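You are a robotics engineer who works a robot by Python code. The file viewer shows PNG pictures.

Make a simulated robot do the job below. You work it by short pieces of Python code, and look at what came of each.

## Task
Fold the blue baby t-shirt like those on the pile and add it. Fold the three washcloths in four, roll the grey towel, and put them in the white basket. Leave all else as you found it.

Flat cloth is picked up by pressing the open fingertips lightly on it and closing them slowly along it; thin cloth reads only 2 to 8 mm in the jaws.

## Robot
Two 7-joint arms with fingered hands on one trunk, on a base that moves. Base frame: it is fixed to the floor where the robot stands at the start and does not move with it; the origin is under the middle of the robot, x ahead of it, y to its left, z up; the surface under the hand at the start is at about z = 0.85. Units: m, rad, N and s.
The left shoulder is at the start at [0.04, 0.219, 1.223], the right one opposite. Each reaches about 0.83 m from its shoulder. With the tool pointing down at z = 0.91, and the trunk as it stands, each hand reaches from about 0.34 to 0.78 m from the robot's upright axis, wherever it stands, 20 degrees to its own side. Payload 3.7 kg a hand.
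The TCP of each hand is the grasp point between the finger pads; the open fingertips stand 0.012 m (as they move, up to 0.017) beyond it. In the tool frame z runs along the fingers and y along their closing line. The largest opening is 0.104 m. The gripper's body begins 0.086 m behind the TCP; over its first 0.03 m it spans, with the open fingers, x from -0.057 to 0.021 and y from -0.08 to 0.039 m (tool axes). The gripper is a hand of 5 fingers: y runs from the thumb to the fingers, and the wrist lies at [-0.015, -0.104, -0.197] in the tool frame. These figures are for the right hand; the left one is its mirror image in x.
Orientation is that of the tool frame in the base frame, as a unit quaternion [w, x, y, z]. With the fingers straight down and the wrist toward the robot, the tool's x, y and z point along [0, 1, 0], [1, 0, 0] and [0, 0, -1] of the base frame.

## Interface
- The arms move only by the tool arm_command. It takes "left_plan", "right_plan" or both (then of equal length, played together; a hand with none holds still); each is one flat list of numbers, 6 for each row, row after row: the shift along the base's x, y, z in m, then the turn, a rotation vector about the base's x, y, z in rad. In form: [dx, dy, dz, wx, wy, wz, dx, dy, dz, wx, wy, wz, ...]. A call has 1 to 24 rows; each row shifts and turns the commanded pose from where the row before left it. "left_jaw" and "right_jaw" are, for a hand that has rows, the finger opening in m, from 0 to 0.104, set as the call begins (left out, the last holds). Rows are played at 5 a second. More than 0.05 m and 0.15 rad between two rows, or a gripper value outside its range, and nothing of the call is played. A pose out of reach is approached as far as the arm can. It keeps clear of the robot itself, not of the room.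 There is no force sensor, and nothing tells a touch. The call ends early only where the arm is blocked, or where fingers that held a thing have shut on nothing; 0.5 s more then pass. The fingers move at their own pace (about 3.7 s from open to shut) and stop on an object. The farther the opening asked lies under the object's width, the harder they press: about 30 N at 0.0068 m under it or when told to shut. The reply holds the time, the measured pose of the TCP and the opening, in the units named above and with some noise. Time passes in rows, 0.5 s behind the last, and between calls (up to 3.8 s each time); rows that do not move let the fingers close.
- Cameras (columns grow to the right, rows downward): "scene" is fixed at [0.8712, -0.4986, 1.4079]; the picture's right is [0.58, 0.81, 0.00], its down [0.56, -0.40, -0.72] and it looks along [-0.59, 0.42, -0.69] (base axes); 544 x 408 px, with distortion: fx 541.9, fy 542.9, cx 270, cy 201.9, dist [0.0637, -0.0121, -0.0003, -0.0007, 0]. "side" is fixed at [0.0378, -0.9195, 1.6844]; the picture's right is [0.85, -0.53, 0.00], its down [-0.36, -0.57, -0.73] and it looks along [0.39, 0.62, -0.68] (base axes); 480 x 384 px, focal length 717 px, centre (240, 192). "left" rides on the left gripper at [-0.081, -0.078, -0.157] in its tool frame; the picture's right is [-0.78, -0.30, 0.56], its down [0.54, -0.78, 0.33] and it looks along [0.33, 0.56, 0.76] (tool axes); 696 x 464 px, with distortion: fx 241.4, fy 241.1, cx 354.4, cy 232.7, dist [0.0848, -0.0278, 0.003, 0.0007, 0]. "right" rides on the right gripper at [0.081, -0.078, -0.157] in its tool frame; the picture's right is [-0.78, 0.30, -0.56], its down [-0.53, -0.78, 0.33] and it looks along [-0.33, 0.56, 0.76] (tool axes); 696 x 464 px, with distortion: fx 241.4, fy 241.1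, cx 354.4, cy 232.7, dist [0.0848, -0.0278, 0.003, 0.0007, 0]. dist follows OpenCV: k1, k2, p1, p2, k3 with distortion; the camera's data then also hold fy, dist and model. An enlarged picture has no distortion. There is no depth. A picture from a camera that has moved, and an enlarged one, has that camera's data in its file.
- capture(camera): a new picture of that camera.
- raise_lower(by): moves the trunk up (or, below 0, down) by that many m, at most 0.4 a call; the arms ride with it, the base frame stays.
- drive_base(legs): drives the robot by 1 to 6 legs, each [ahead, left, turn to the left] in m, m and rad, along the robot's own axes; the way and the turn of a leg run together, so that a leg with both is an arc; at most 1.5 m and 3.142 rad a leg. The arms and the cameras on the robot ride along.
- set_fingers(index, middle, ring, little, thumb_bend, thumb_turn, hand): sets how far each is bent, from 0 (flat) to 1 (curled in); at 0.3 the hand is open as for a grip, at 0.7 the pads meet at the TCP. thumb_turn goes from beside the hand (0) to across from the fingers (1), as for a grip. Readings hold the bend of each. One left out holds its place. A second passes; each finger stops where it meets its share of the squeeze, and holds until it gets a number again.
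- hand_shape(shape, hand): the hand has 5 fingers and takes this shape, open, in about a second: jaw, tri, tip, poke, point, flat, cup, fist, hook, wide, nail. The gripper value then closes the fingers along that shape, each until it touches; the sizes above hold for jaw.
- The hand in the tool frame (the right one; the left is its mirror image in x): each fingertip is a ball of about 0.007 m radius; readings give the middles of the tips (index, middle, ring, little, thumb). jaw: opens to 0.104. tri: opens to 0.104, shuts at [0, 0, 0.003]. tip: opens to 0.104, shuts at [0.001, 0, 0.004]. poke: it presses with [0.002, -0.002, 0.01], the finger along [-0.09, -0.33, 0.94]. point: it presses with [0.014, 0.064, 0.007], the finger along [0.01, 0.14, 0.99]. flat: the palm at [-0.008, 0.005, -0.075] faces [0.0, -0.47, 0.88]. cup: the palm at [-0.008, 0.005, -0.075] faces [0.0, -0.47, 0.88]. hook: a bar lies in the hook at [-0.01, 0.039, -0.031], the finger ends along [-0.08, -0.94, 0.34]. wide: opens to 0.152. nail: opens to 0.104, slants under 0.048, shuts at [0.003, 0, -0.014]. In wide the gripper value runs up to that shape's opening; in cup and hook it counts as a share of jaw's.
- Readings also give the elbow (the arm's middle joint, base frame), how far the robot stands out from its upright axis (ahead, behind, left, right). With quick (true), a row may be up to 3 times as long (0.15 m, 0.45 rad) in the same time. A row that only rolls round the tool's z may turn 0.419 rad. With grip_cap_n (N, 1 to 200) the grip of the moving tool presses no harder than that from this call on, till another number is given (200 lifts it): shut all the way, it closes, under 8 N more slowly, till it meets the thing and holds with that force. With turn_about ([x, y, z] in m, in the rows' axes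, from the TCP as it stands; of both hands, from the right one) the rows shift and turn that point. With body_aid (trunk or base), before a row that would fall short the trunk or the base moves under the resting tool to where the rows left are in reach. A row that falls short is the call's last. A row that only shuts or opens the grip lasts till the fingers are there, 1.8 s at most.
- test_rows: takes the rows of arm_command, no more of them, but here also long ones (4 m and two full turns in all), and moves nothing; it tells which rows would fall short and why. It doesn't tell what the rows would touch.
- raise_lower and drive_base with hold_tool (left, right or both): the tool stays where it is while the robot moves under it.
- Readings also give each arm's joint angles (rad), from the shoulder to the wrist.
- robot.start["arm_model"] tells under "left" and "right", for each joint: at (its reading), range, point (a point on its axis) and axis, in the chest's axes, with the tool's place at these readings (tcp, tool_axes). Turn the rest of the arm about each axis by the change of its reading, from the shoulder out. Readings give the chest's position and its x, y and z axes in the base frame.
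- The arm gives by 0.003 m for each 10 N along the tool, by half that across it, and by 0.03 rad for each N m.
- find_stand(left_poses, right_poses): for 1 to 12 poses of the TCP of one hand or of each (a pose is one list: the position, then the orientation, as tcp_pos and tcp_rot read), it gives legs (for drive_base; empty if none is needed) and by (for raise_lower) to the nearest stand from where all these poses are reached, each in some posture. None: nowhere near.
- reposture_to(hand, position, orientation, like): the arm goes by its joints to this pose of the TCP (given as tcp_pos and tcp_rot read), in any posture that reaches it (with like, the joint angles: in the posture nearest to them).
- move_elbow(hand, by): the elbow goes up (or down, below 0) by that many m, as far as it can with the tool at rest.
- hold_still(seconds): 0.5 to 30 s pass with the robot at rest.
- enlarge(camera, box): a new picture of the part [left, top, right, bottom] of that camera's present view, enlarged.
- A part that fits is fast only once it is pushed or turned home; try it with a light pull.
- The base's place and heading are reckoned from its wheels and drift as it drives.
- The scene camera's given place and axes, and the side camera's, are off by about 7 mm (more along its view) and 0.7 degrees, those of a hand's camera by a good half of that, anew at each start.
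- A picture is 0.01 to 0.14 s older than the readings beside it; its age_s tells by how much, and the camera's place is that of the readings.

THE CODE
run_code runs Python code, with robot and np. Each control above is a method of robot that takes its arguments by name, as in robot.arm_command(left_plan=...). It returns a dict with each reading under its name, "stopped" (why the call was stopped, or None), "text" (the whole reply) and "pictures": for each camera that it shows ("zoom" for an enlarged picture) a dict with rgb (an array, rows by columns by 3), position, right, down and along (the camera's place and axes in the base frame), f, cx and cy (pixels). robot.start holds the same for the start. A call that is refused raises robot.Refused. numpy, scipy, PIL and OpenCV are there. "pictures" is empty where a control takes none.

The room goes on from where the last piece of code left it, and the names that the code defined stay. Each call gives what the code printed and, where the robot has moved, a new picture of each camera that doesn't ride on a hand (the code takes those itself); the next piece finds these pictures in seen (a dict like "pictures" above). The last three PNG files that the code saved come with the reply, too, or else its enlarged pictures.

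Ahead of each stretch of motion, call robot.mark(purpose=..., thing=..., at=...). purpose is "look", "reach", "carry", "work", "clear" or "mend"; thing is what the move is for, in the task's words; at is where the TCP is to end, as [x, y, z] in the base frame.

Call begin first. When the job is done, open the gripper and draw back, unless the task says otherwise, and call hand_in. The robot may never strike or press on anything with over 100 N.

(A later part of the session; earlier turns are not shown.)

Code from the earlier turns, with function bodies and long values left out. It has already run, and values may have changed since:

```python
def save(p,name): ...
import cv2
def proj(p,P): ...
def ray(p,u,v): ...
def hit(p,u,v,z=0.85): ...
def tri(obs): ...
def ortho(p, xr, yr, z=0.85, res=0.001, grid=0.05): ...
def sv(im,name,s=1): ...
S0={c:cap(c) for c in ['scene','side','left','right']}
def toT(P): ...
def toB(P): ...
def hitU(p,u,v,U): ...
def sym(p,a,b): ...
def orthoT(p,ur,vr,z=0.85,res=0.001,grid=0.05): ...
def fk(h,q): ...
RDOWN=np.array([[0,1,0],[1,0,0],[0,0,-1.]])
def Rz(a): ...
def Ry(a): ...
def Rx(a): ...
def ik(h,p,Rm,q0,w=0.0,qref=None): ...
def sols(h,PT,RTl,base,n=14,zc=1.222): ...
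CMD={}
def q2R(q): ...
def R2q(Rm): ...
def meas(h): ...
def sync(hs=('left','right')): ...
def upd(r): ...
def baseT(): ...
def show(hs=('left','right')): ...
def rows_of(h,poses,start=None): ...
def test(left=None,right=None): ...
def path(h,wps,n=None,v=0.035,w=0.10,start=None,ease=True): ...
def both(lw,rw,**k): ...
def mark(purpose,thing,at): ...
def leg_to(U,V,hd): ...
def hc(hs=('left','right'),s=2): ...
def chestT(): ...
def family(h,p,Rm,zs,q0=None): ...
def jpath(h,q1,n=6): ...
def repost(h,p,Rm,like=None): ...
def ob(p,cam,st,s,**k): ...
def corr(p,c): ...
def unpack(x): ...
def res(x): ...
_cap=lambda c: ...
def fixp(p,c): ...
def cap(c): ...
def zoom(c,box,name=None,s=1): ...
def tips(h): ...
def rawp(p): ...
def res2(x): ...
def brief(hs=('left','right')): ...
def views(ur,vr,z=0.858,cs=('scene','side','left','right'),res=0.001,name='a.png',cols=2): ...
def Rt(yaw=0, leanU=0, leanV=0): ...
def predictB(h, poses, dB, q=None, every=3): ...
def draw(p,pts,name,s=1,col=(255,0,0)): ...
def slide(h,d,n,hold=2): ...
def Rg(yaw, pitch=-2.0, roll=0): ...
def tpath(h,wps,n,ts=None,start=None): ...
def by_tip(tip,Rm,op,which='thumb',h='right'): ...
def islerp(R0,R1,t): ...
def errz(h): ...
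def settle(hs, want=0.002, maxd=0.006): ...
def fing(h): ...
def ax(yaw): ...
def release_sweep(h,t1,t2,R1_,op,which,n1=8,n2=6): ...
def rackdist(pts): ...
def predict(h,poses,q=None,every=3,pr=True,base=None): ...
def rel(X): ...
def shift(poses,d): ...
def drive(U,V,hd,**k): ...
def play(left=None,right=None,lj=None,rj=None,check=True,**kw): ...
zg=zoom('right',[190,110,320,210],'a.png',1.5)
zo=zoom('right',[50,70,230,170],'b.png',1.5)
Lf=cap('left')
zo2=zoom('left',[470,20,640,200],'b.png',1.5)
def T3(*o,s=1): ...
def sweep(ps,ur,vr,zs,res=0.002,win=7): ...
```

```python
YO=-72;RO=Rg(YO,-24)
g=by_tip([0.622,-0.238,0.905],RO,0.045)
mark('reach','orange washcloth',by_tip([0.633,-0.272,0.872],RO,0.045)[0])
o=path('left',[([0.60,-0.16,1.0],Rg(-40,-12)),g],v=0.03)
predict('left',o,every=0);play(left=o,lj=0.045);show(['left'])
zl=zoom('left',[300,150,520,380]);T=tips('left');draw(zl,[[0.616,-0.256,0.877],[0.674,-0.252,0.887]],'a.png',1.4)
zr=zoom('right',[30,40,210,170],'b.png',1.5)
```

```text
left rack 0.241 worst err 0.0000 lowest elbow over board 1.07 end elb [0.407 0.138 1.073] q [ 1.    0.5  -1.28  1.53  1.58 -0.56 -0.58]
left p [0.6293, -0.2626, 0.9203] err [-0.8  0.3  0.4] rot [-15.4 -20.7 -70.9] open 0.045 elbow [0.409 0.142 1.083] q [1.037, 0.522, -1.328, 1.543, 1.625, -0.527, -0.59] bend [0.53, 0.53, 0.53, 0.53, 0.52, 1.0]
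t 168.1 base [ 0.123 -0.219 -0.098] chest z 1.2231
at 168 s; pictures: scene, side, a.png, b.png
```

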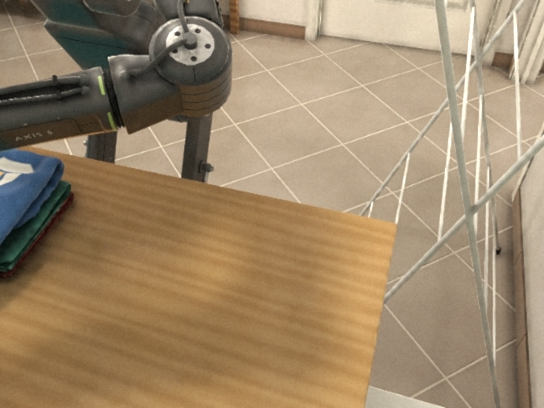

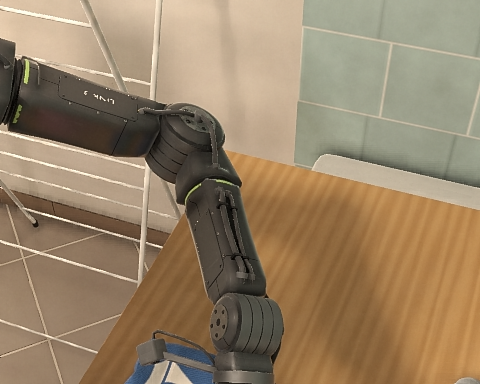

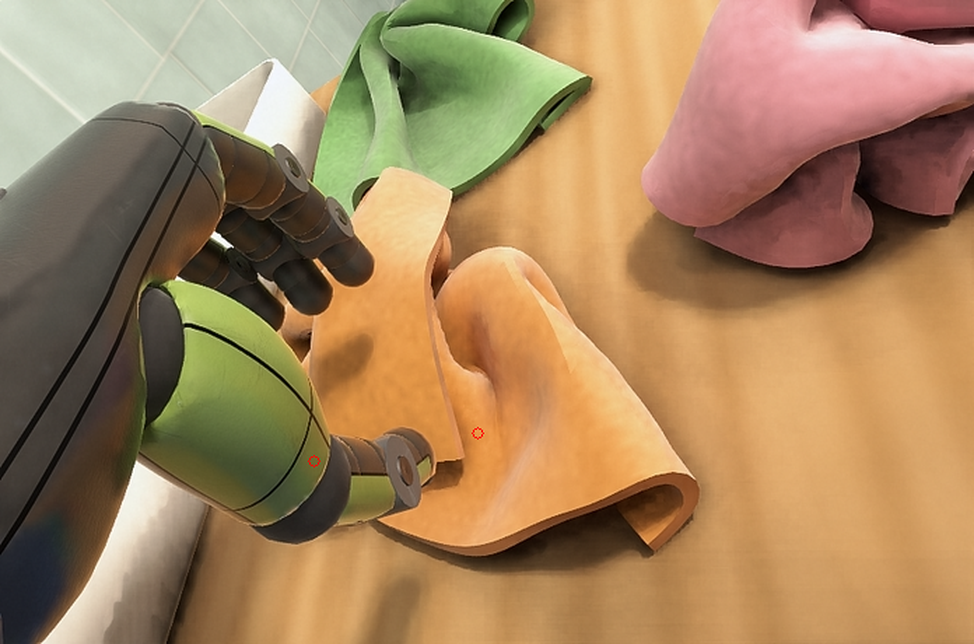

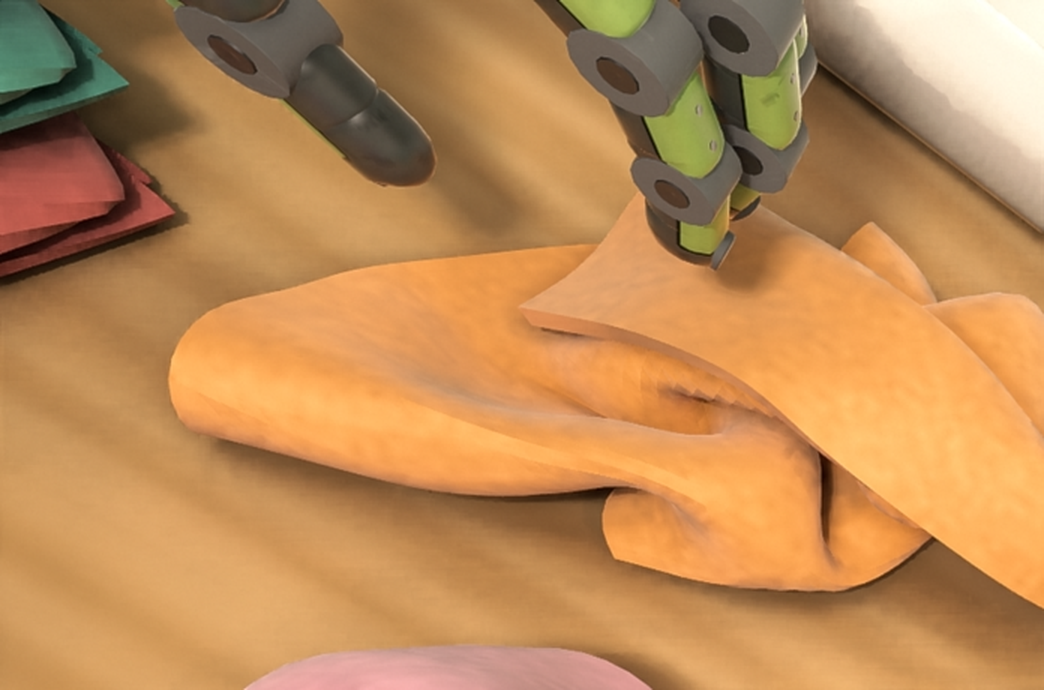

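```python
c1=T3((zl,461/1.4,459/1.4),(zo2,601/1.5,498/1.5))
c2=T3((zl,461/1.4,459/1.4),(zr,521/1.5,308/1.5))
t2=T3((zl,408/1.4,453/1.4),(zr,400/1.5,152/1.5));print(tips('left')[4])
T3((zl,697/1.4,485/1.4),(zr,175/1.5,400/1.5))
print('lower edge',[toT(hit(zl,480/1.4,548/1.4,z)) for z in(.86,.87)],[toT(hit(zr,400/1.5,262/1.5,z)) for z in(.86,.87)])
```

```text
[ 0.626 -0.257  0.868] [0.0038, 0.0038]
[ 0.621 -0.251  0.871] [0.0036, 0.0036]
[ 0.616 -0.235  0.904] [0.0029, 0.0029]
[ 0.621 -0.237  0.905]
[ 0.556 -0.234  0.869] [0.0031, 0.0031]
lower edge [array([ 0.624, -0.229,  0.86 ]), array([ 0.618, -0.225,  0.87 ])] [array([ 0.616, -0.225,  0.86 ]), array([ 0.61 , -0.232,  0.87 ])]
at 168 s; pictures: none, as the robot has not moved
```

```python
o=path('left',[by_tip([0.631,-0.238,0.872],RO,0.045),by_tip([0.634,-0.250,0.866],RO,0.045),by_tip([0.639,-0.269,0.867],RO,0.045)],v=0.012)
play(left=o);brief(['left'])
zl=zoom('left',[300,150,520,380],'a.png',1.4);zr=zoom('right',[60,50,200,150],'b.png',1.5)
```

```text
left cmd [0.6471, -0.2939, 0.8819] err [-0.4  0.3  0.7] rot [-0.1  0.3 -0.1] open 0.0447 tipz [0.8913, 0.8905, 0.8939, 0.9055, 0.8674] [0.53, 0.53, 0.53, 0.53, 0.53, 1.0]
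at 170 s; pictures: scene, side, a.png, b.png
```

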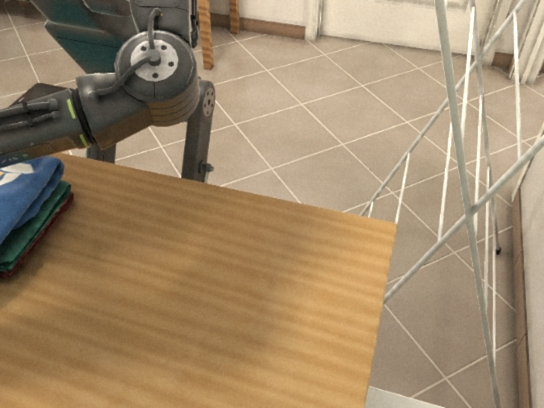

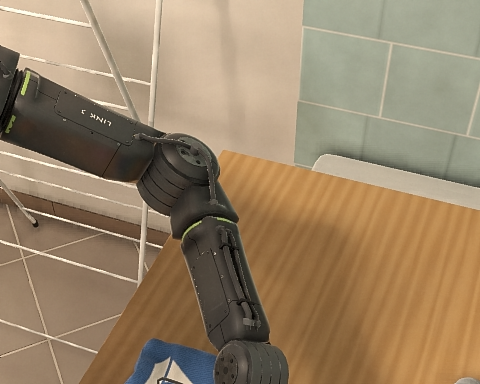

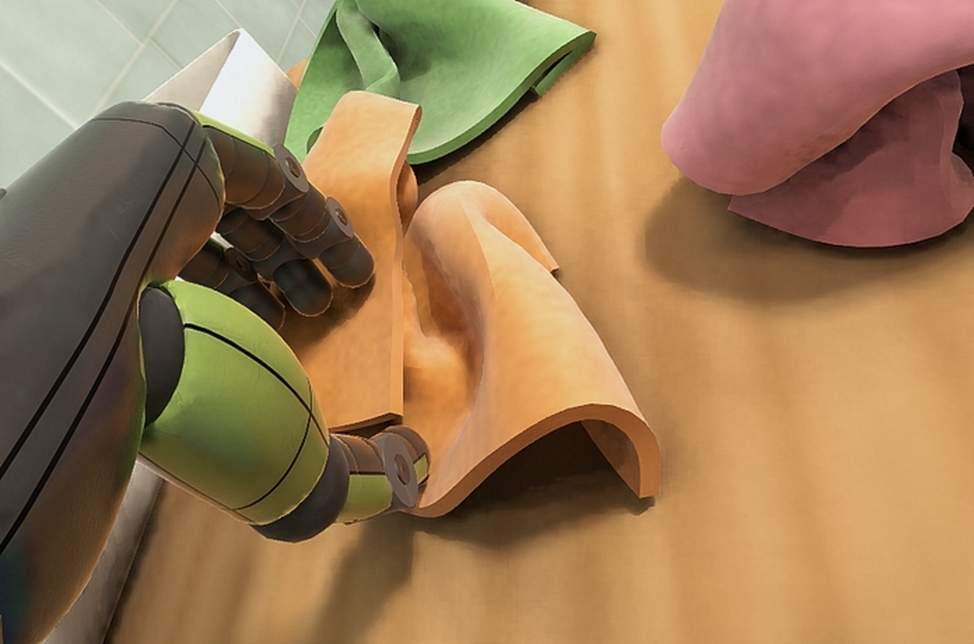

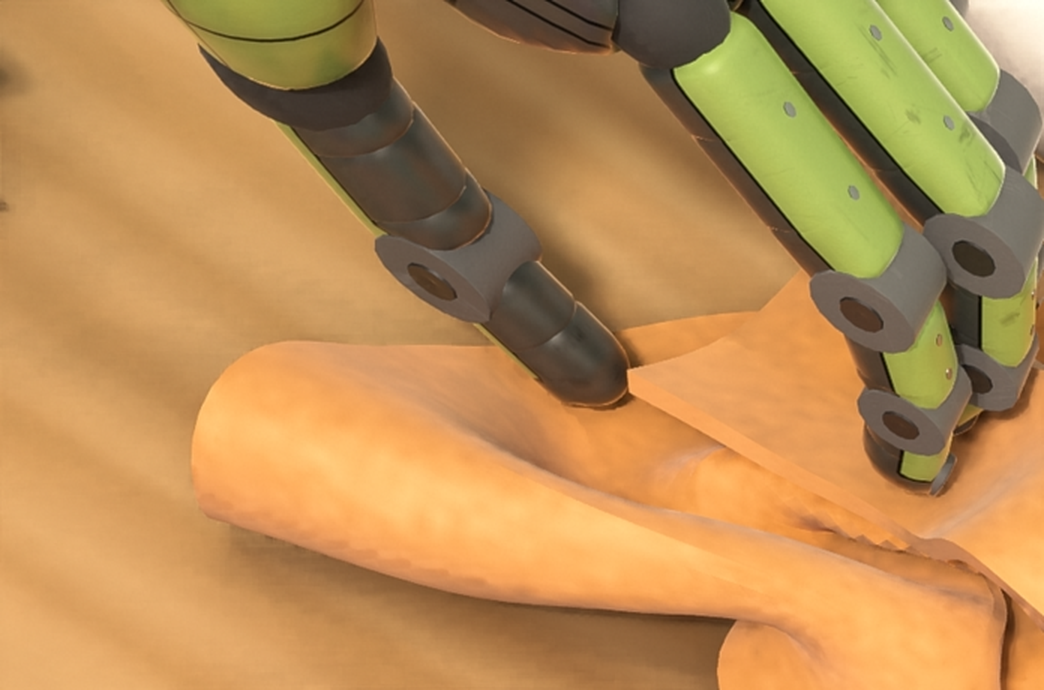

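```python
mark('carry','orange washcloth',[0.58,0.2,1.25])
th=np.array([0.641,-0.270,0.8675])
o=[by_tip(th+s*np.array([0.002,-0.004,0.003]),Rg(YO,-24-6*s),0.045*(1-s)+0.004*s) for s in np.linspace(0,1,9)[1:]];o+=[o[-1]]*2
play(left=o,lj=0);brief(['left'])
zl=zoom('left',[300,150,520,380],'a.png',1.2)
play(left=path('left',[(CMD['left'][0]+[0,-0.005,0.045],Rg(YO,-22))],v=0.015));brief(['left'])
zl=zoom('left',[300,150,560,420],'b.png',1.2);zr=zoom('right',[40,20,220,170],'c.png',1.3)
```

```text
left cmd [0.6451, -0.2804, 0.8778] err [-0.8  0.4 -0. ] rot [0.2 0.  0.1] open 0.0 tipz [0.8746, 0.8752, 0.8775, 0.8892, 0.8773] [0.72, 0.71, 0.72, 0.72, 0.7, 1.0]
left cmd [0.6451, -0.2854, 0.9228] err [-0.5  0.9  0.2] rot [-0.2  0.1 -0. ] open 0.0 tipz [0.9215, 0.9203, 0.9239, 0.9351, 0.922] [0.71, 0.71, 0.71, 0.71, 0.71, 1.0]
at 174 s; pictures: scene, side, a.png, b.png, c.png
```

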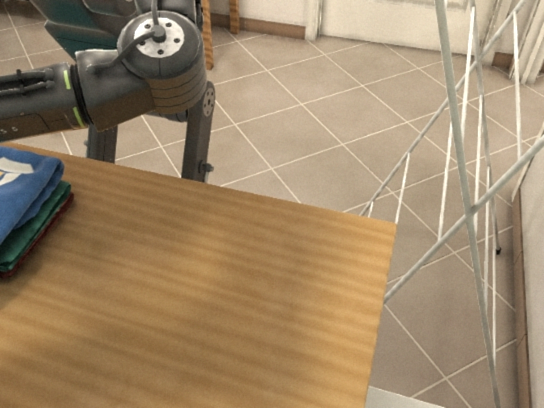

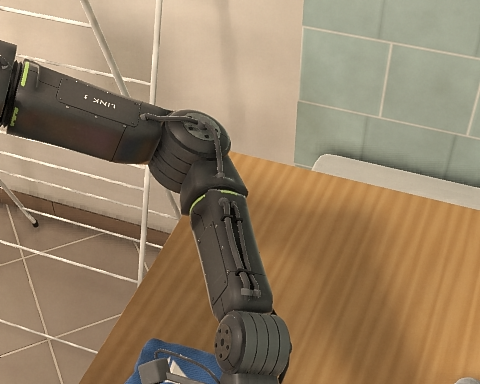

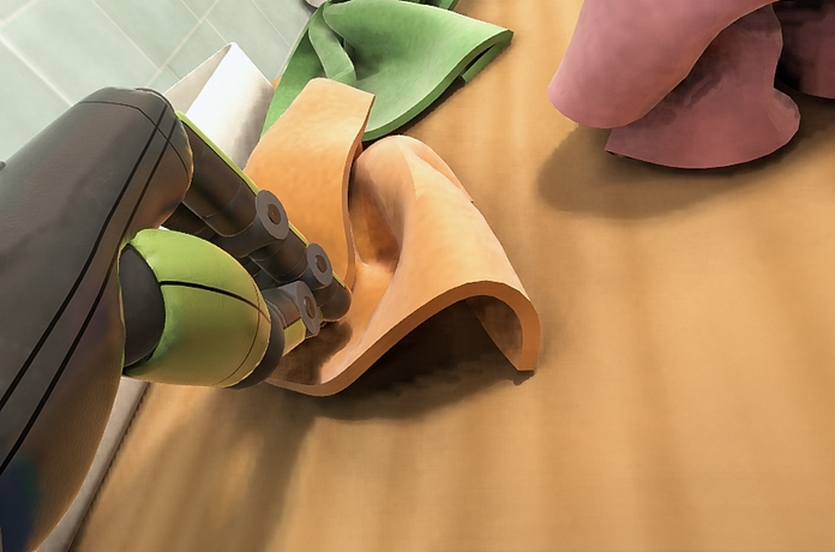

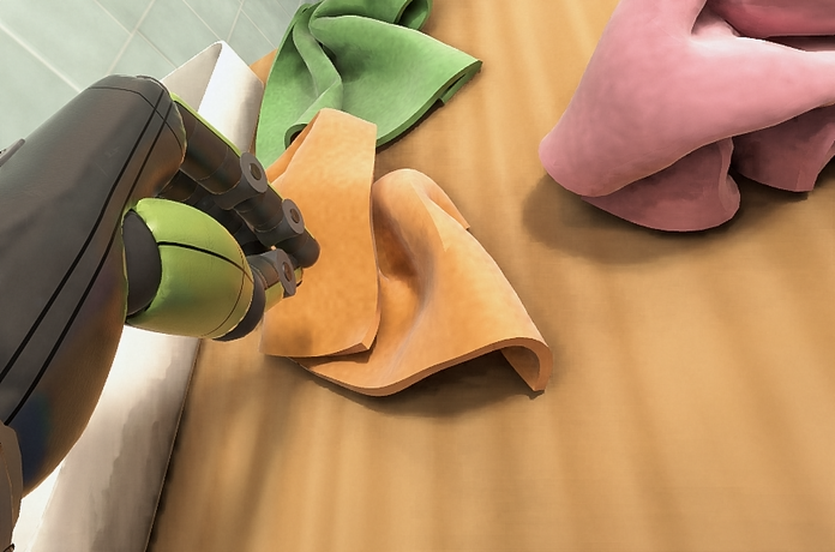

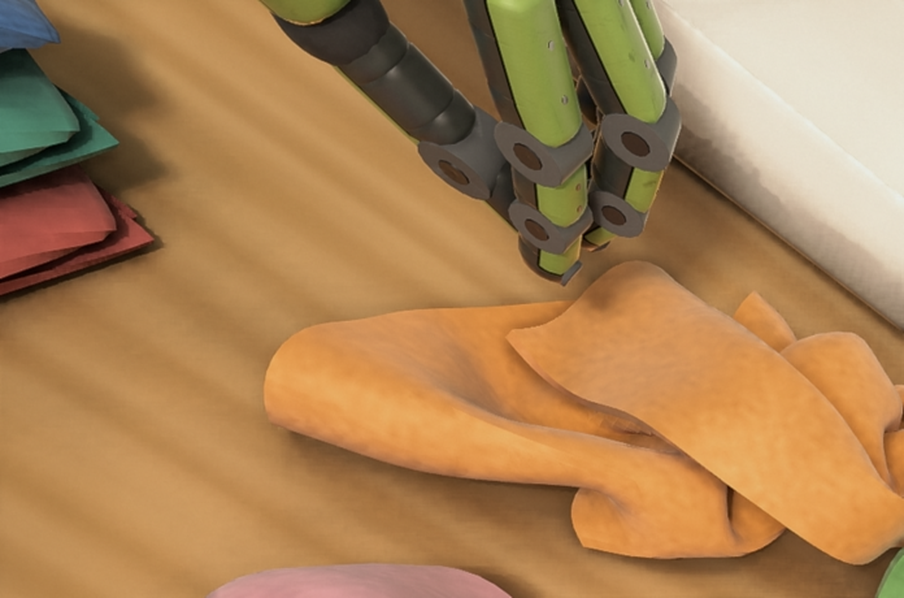

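```python
T3((zl,545/1.2,360/1.2),(zr,266/1.3,385/1.3));T3((zl,367/1.2,347/1.2),(zr,507/1.3,336/1.3))
print(toT(hit(zl,540/1.2,392/1.2,.854)),toT(hit(zl,470/1.2,228/1.2,.858)),toT(hit(zr,583/1.3,548/1.3,.858)))
sv(np.hstack([orthoT(p,(0.52,0.72),(-0.40,-0.19),z=0.868,res=0.0004) for p in (zl,zr)]),'a.png')
```

```text
[ 0.568 -0.253  0.875] [0.0019, 0.0019]
[ 0.635 -0.27   0.869] [0.004, 0.004]
[ 0.579 -0.252  0.854] [ 0.595 -0.327  0.858] [ 0.584 -0.329  0.858]
at 174 s; pictures: a.png
```

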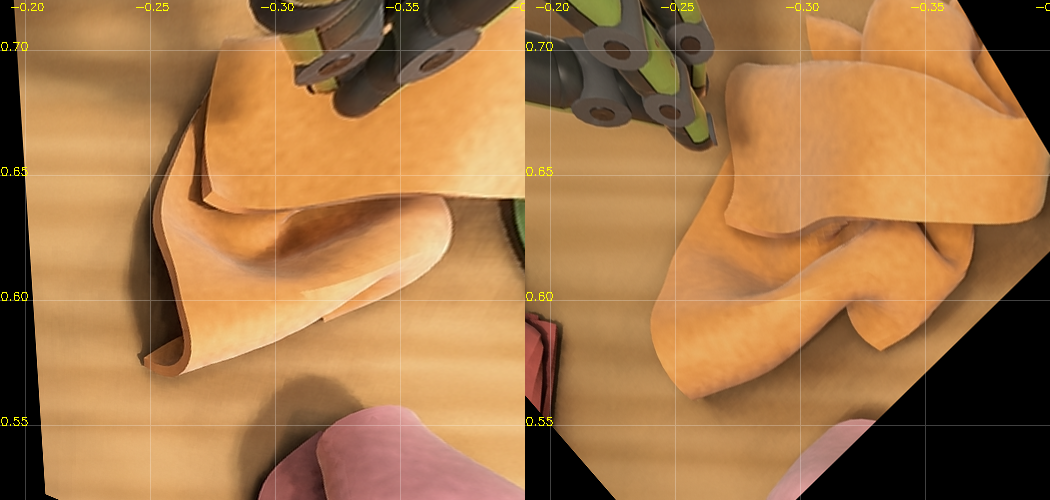

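```python
mark('mend','orange washcloth',[0.585,-0.272,0.868])
RO=Rg(12,-1)
o=path('left',[([0.615,-0.275,0.945],Rg(-35,-10)),([0.585,-0.272,0.925],RO),([0.585,-0.272,0.869],RO)],v=0.025,w=0.12)
predict('left',o,every=0);play(left=o,lj=0.044);brief(['left']);print(tips('left'))
zl=zoom('left',[300,150,520,380],'a.png',1.2);zr=zoom('right',[40,20,220,170],'b.png',1.3)
```

```text
left rack 0.324 worst err 0.0001 lowest elbow over board 1.02 end elb [0.411 0.003 1.024] q [ 0.88  0.07 -1.32  1.62  0.2  -1.74  1.48]
Traceback (most recent call last):
  File "code74", line 5, in <module>
    predict('left',o,every=0);play(left=o,lj=0.044);brief(['left']);print(tips('left'))
                              ~~~~^^^^^^^^^^^^^^^^^
  File "code63", line 19, in play
    r=upd(robot.arm_command(**a));bad=False
          ~~~~~~~~~~~~~~~~~^^^^^
Refused: row 9 steps farther than a row can; nothing moved
at 174 s; pictures: scene, side
```

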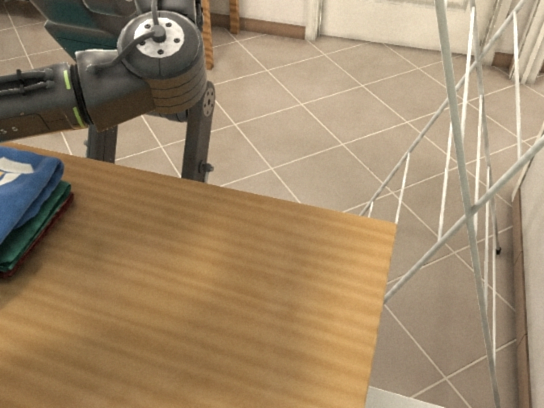

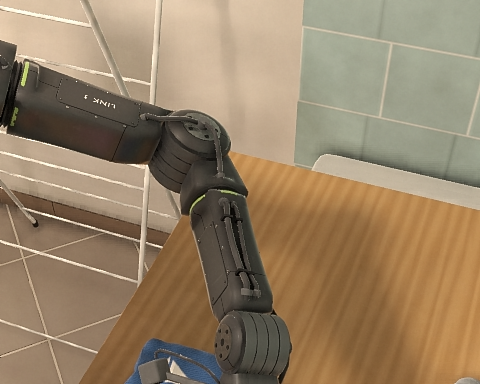

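```python
_path=path
def maxstep(h,o,start=None):
    r=rows_of(h,o,start);return max(np.linalg.norm(r[:,:3],axis=1).max()/0.048,np.linalg.norm(r[:,3:],axis=1).max()/0.145)
def path(h,wps,n=None,v=0.035,w=0.10,start=None,ease=True):
    o=_path(h,wps,n,v,w,start,ease)
    while n is None and maxstep(h,o,start)>1: o=_path(h,wps,len(o)+1,v,w,start,ease)
    return o
o=path('left',[([0.615,-0.275,0.945],Rg(-35,-10)),([0.585,-0.272,0.925],RO),([0.585,-0.272,0.869],RO)],v=0.02,w=0.12)
play(left=o,lj=0.044);brief(['left']);print(tips('left'))
zl=zoom('left',[300,150,520,380],'a.png',1.2);zr=zoom('right',[40,20,220,170],'b.png',1.3)
```

```text
left cmd [0.585, -0.272, 0.869] err [-1.1 -0.1 -0.5] rot [-0.2  0.  -0.1] open 0.0423 tipz [0.8639, 0.8648, 0.8688, 0.8806, 0.8652] [0.53, 0.53, 0.53, 0.53, 0.53, 1.0]
[[ 0.614 -0.272  0.864]
 [ 0.609 -0.255  0.865]
 [ 0.607 -0.239  0.869]
 [ 0.605 -0.224  0.881]
 [ 0.554 -0.278  0.865]]
at 179 s; pictures: scene, side, a.png, b.png
```

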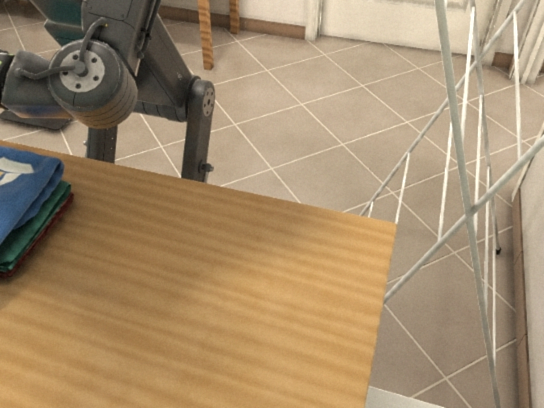

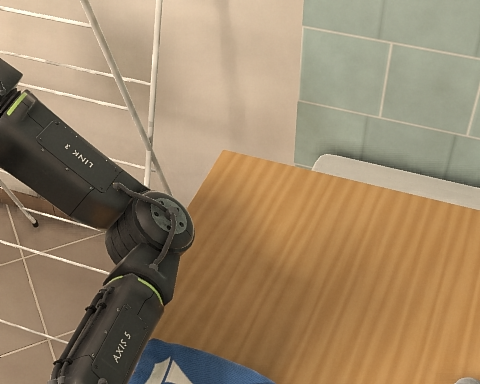

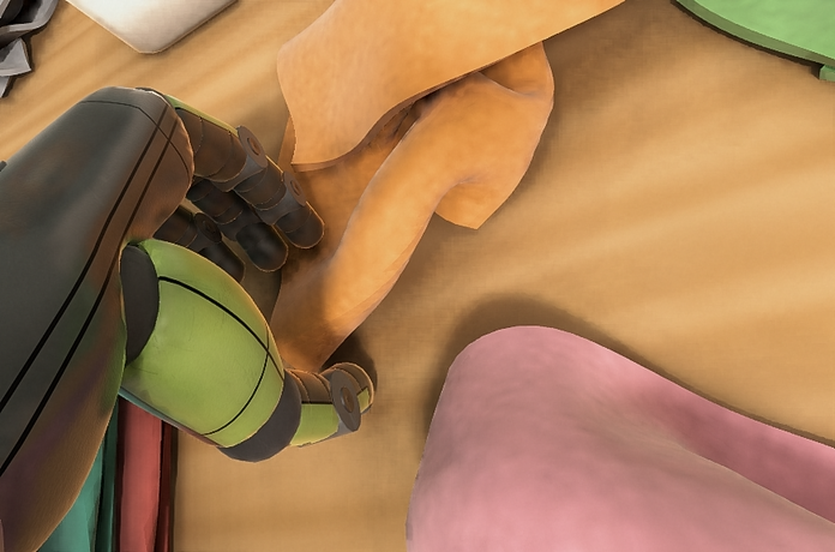

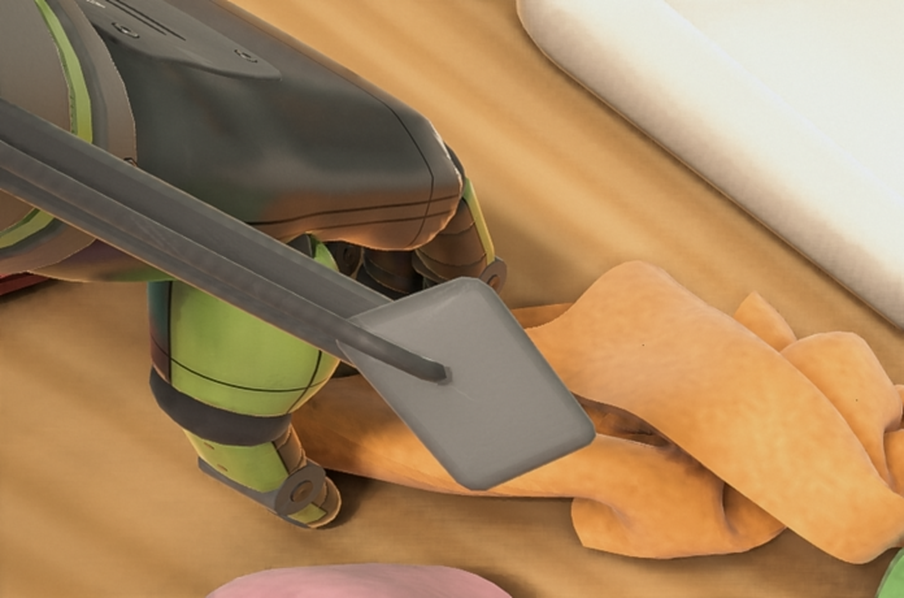

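```python
mark('carry','orange washcloth',[0.58,0.2,1.25])
play(left=slide('left',[0,-0.002,-0.003],3,6),lj=0);brief(['left'])
play(left=path('left',[([0.59,-0.275,0.92],Rg(8,-3)),([0.60,-0.28,1.0],Rg(-10,-10))],v=0.025));brief(['left'])
zl=zoom('left',[280,130,600,464],'a.png',1.2);zr=zoom('right',[0,0,330,250],'b.png',1.3)
```

```text
left cmd [0.585, -0.274, 0.866] err [-1.   0.1  1.4] rot [-0.2  0.  -0.1] open 0.0 tipz [0.8619, 0.864, 0.8677, 0.8785, 0.8636] [0.69, 0.71, 0.72, 0.72, 0.69, 1.0]
left cmd [0.6, -0.28, 1.0] err [-0.1  0.7  1.1] rot [-0.1  0.3  0. ] open 0.0 tipz [0.997, 0.9977, 1.0013, 1.0124, 0.9954] [0.67, 0.71, 0.72, 0.72, 0.7, 1.0]
at 183 s; pictures: scene, side, a.png, b.png
```

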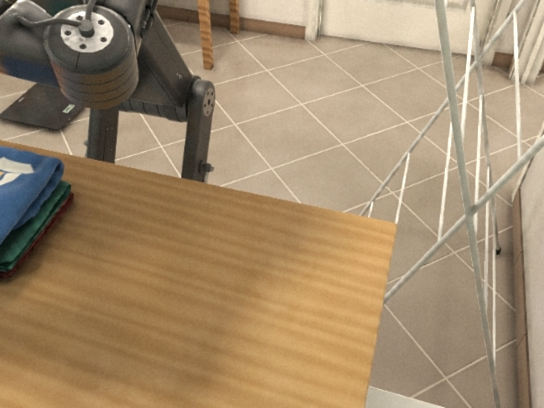

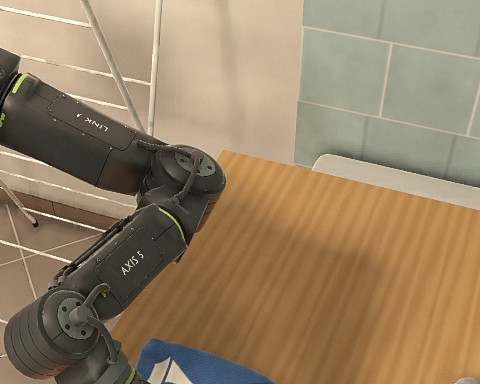

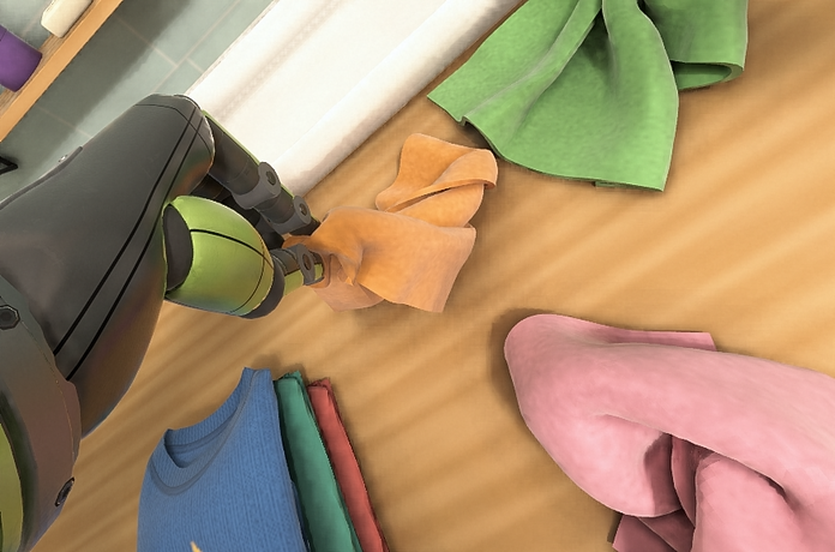

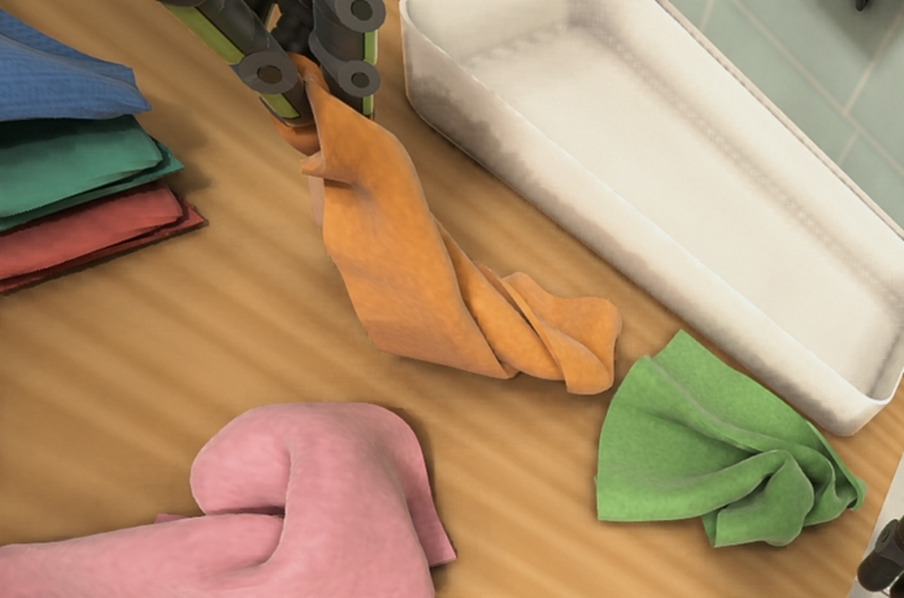

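```python
o=path('left',[([0.61,-0.285,1.15],Rg(-20,-25)),([0.61,-0.22,1.25],Rg(-20,-38)),([0.61,-0.05,1.26],Rg(-12,-42)),([0.61,0.06,1.25],Rg(-8,-42))],v=0.035)
predict('left',o,every=4)
play(left=o);show(['left'])
drive(0.13,-0.085,0);show()
```

```text
0 [ 0.602 -0.282  1.02 ] elb [0.455 0.044 1.107] q [ 1.18  0.19 -1.28  1.91  0.42 -1.65  1.22] e 0.0000
4 [ 0.61  -0.285  1.124] elb [0.467 0.056 1.152] q [ 1.32  0.23 -1.17  2.    0.49 -1.61  1.11] e 0.0000
8 [ 0.61  -0.229  1.247] elb [0.46  0.107 1.195] q [ 1.44  0.39 -0.99  2.16  0.52 -1.59  1.05] e 0.0000
12 [ 0.61  -0.096  1.259] elb [0.391 0.218 1.182] q [ 1.34  0.8  -0.81  2.34  0.62 -1.46  0.99] e 0.0000
16 [0.61  0.019 1.255] elb [0.282 0.293 1.189] q [ 1.18  1.21 -0.64  2.34  0.79 -1.17  0.92] e 0.0000
18 [0.61 0.06 1.25] elb [0.235 0.309 1.203] q [ 1.1   1.37 -0.62  2.31  0.84 -1.    0.91] e 0.0000
left rack 0.113 worst err 0.0000 lowest elbow over board 1.11 end elb [0.235 0.309 1.203] q [ 1.1   1.37 -0.62  2.31  0.84 -1.    0.91]
left p [0.6093, 0.0615, 1.2505] err [-0.7  1.5  0.5] rot [ -2.9 -41.9  -7.7] open 0.0 elbow [0.233 0.309 1.204] q [1.082, 1.374, -0.599, 2.311, 0.845, -1.0, 0.901] bend [0.65, 0.71, 0.72, 0.72, 0.71, 1.0]
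t 187.7 base [ 0.123 -0.219 -0.098] chest z 1.2231
left p [0.6164, 0.1994, 1.2503] err [0. 0. 0.] rot [ -2.9 -41.8  -7.5] open 0.0 elbow [0.239 0.445 1.204] q [1.082, 1.375, -0.599, 2.313, 0.845, -1.002, 0.901] bend [0.65, 0.71, 0.72, 0.72, 0.71, 1.0]
right p [0.4877, -0.4153, 1.0611] err [0. 0. 0.] rot [-0.1  0.1  0.6] open 0.0588 elbow [ 0.158 -0.619  1.237] q [1.274, 1.688, -1.136, 2.433, 1.237, -1.175, 0.833] bend [0.47, 0.47, 0.47, 0.47, 0.48, 1.0]
t 189.6 base [ 0.132 -0.086  0.132] chest z 1.2232
at 190 s; pictures: scene, side
```

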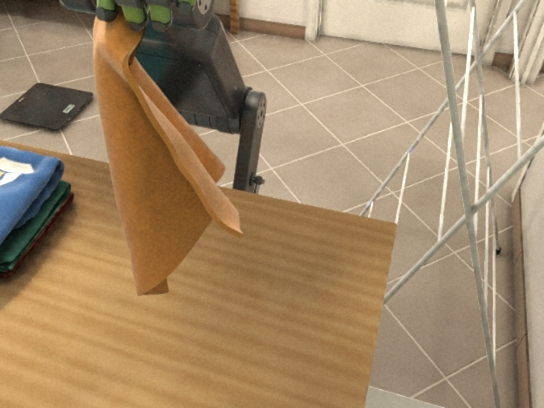

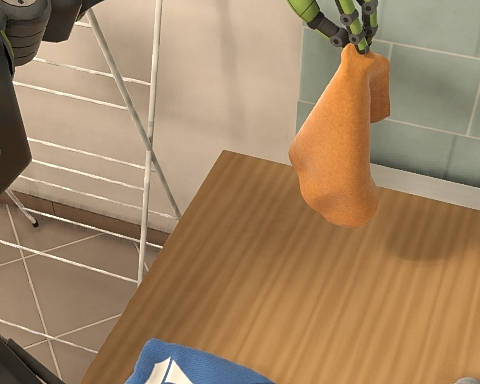

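```python
def rackcheck():
    a=cap('scene')['rgb'][:,400:].mean(2);b=S0['scene']['rgb'][:,400:].mean(2)
    sh,_=cv2.phaseCorrelate(a[150:].astype(np.float32),b[150:].astype(np.float32))
    f=lambda im:cv2.Laplacian(cv2.GaussianBlur(im.astype(np.float32),(0,0),1),cv2.CV_32F)[150:]
    print('rack corr %.3f'%np.corrcoef(f(a).ravel(),f(b).ravel())[0,1])
rackcheck()
za=zoom('scene',[40,0,300,310],'a.png',2);zb=zoom('side',[240,20,440,240],'b.png',2);zl=zoom('left',[230,130,560,464],'c.png',1.4)
```

```text
rack corr 0.898
at 195 s; pictures: a.png, b.png, c.png
```

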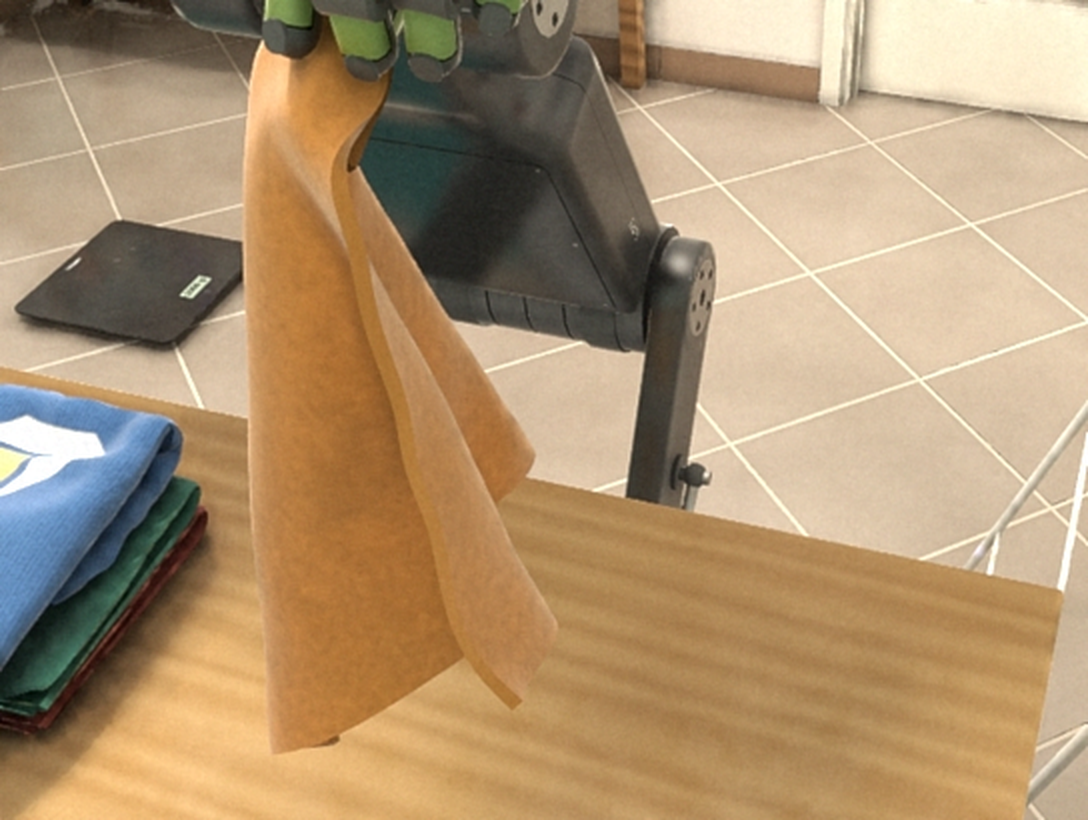

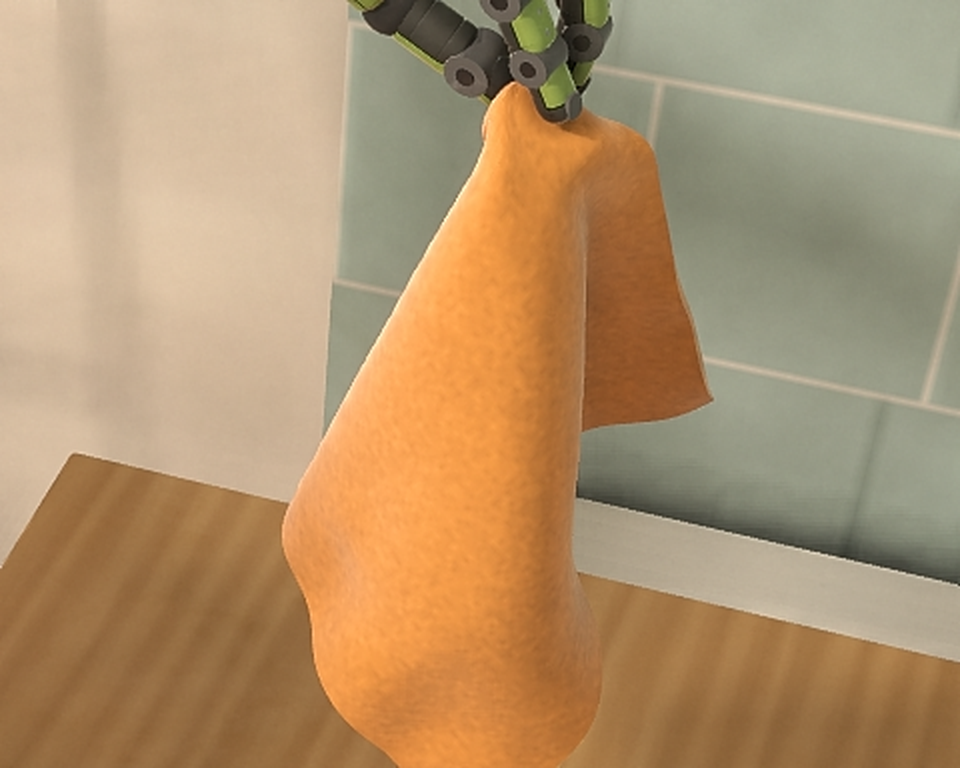

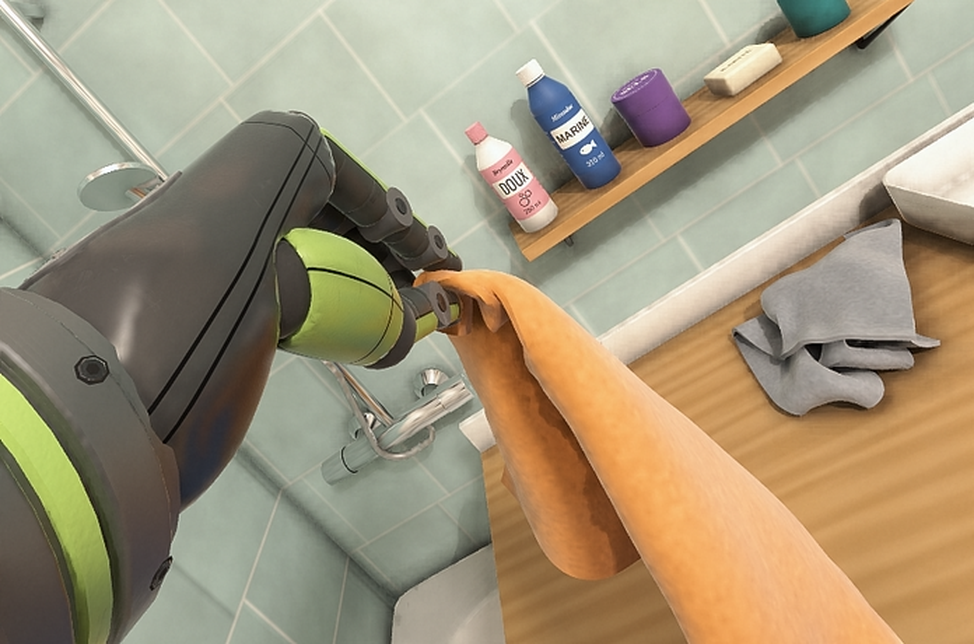

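```python
c1=T3((za,517,705),(zb,712,400),s=2)
Lf=cap('left');Rf_=cap('right');sv(Lf['rgb'],'a.png',2);sv(Rf_['rgb'],'b.png',1.5)
```

```text
[0.689 0.254 1.091] [0.0005, 0.0005]
at 200 s; pictures: a.png, b.png
```

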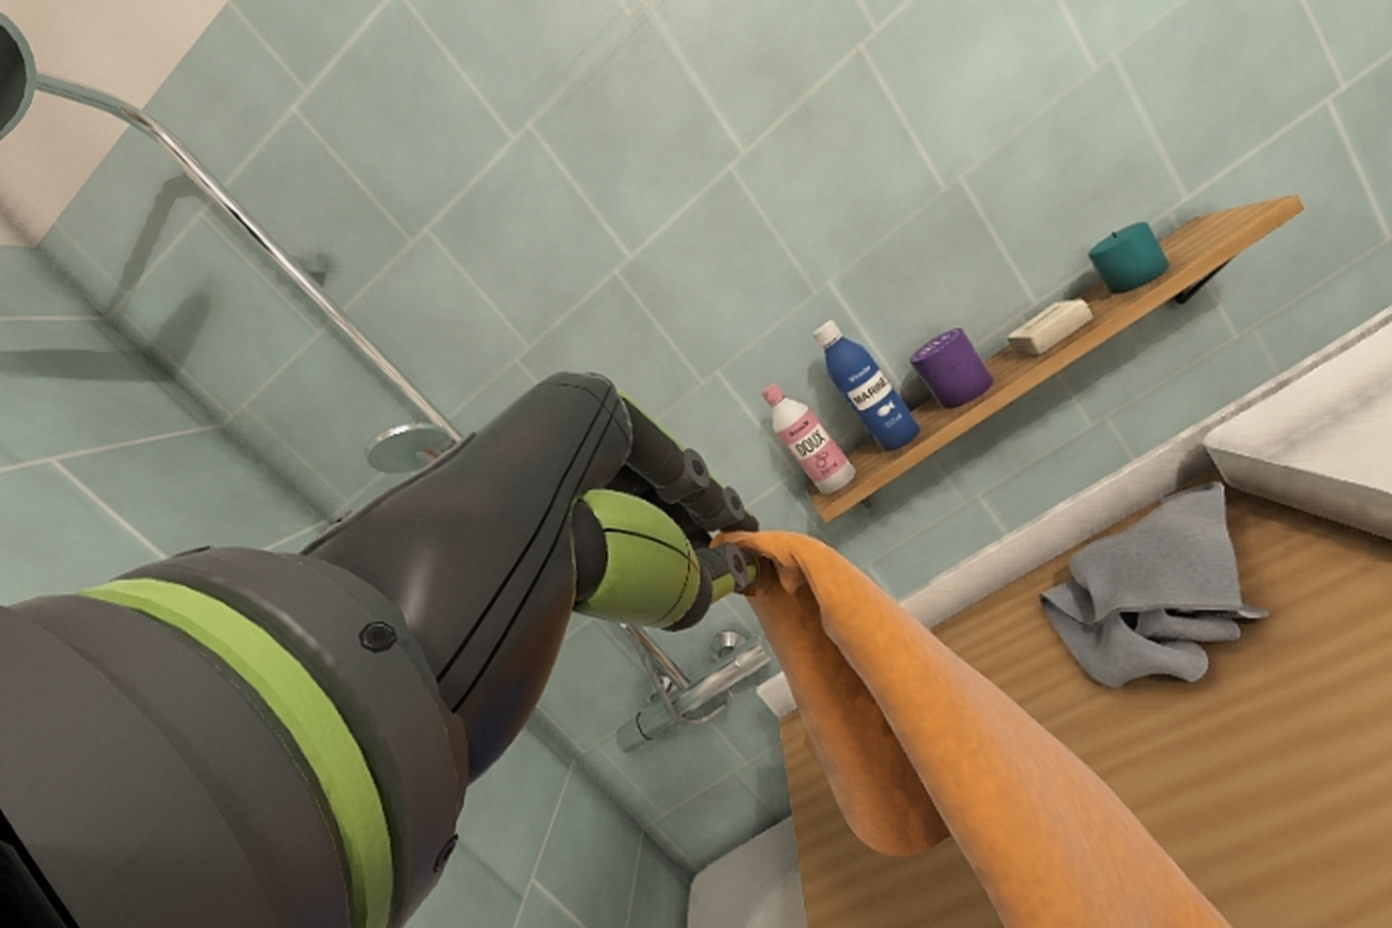

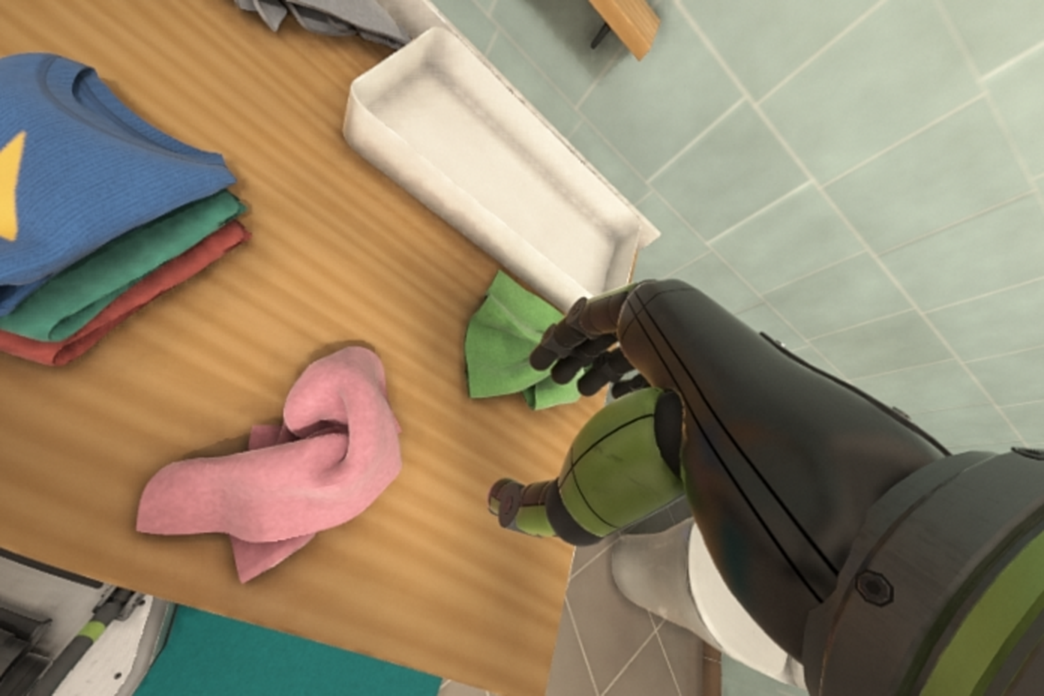

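```python
def Rdir(z,y):
    z=np.array(z,float);z/=np.linalg.norm(z);y=np.array(y,float);y-=z*(y@z);y/=np.linalg.norm(y);return np.array([np.cross(y,z),y,z]).T
RSIDE=Rdir([0,1,-0.15],[1,0,0])
lw=[([0.60,0.21,1.24],Rg(-50,-40)),([0.555,0.22,1.22],Rg(-95,-38))]
rw=[([0.53,-0.22,1.08],islerp(RDOWN,RSIDE,0.5)),([0.585,0.03,1.065],RSIDE)]
B=both(lw,rw,n=22);predict('left',B['left'],every=4);predict('right',B['right'],every=4);print(test(**B))
```

```text
0 [0.616 0.2   1.25 ] elb [0.234 0.451 1.205] q [ 1.07  1.39 -0.6   2.29  0.89 -0.94  0.86] e 0.0000
4 [0.613 0.204 1.247] elb [0.203 0.456 1.22 ] q [ 1.03  1.51 -0.62  2.16  1.35 -0.62  0.41] e 0.0000
8 [0.604 0.208 1.243] elb [0.206 0.456 1.215] q [ 0.96  1.49 -0.57  1.95  2.13 -0.66 -0.44] e 0.0000
12 [0.592 0.213 1.236] elb [0.249 0.445 1.187] q [ 0.97  1.32 -0.51  1.68  2.41 -1.07 -0.83] e 0.0000
16 [0.575 0.217 1.228] elb [0.295 0.427 1.172] q [ 1.07  1.16 -0.53  1.46  2.47 -1.45 -0.97] e 0.0000
20 [0.558 0.219 1.221] elb [0.326 0.411 1.169] q [ 1.15  1.05 -0.56  1.31  2.5  -1.72 -1.05] e 0.0000
21 [0.555 0.22  1.22 ] elb [0.331 0.408 1.169] q [ 1.16  1.03 -0.56  1.29  2.51 -1.76 -1.06] e 0.0000
left rack 0.059 worst err 0.0001 lowest elbow over board 1.17 end elb [0.331 0.408 1.169] q [ 1.16  1.03 -0.56  1.29  2.51 -1.76 -1.06]
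0 [ 0.49  -0.405  1.063] elb [ 0.16  -0.616  1.238] q [ 1.27  1.68 -1.14  2.42  1.26 -1.15  0.84] e 0.0000
4 [ 0.502 -0.347  1.072] elb [ 0.186 -0.616  1.23 ] q [ 1.28  1.59 -1.14  2.41  1.34 -1.05  0.99] e 0.0000
8 [ 0.52  -0.265  1.079] elb [ 0.232 -0.61   1.214] q [ 1.24  1.44 -1.16  2.4   1.27 -0.88  1.26] e 0.0000
12 [ 0.542 -0.167  1.079] elb [ 0.297 -0.585  1.17 ] q [ 1.1   1.19 -1.17  2.36  0.96 -0.71  1.65] e 0.0000
16 [ 0.564 -0.067  1.074] elb [ 0.35  -0.522  1.086] q [ 0.87  0.84 -1.09  2.24  0.56 -0.64  1.94] e 0.0000
20 [0.582 0.014 1.067] elb [ 0.361 -0.441  1.014] q [ 0.69  0.52 -1.03  2.04  0.31 -0.54  2.02] e 0.0000
21 [0.585 0.03  1.065] elb [ 0.36  -0.424  1.002] q [ 0.67  0.46 -1.02  1.99  0.27 -0.5   2.02] e 0.0000
right rack 0.611 worst err 0.0000 lowest elbow over board 1.00 end elb [ 0.36  -0.424  1.002] q [ 0.67  0.46 -1.02  1.99  0.27 -0.5   2.02]
every row is in reach
at 200 s; pictures: scene, side
```

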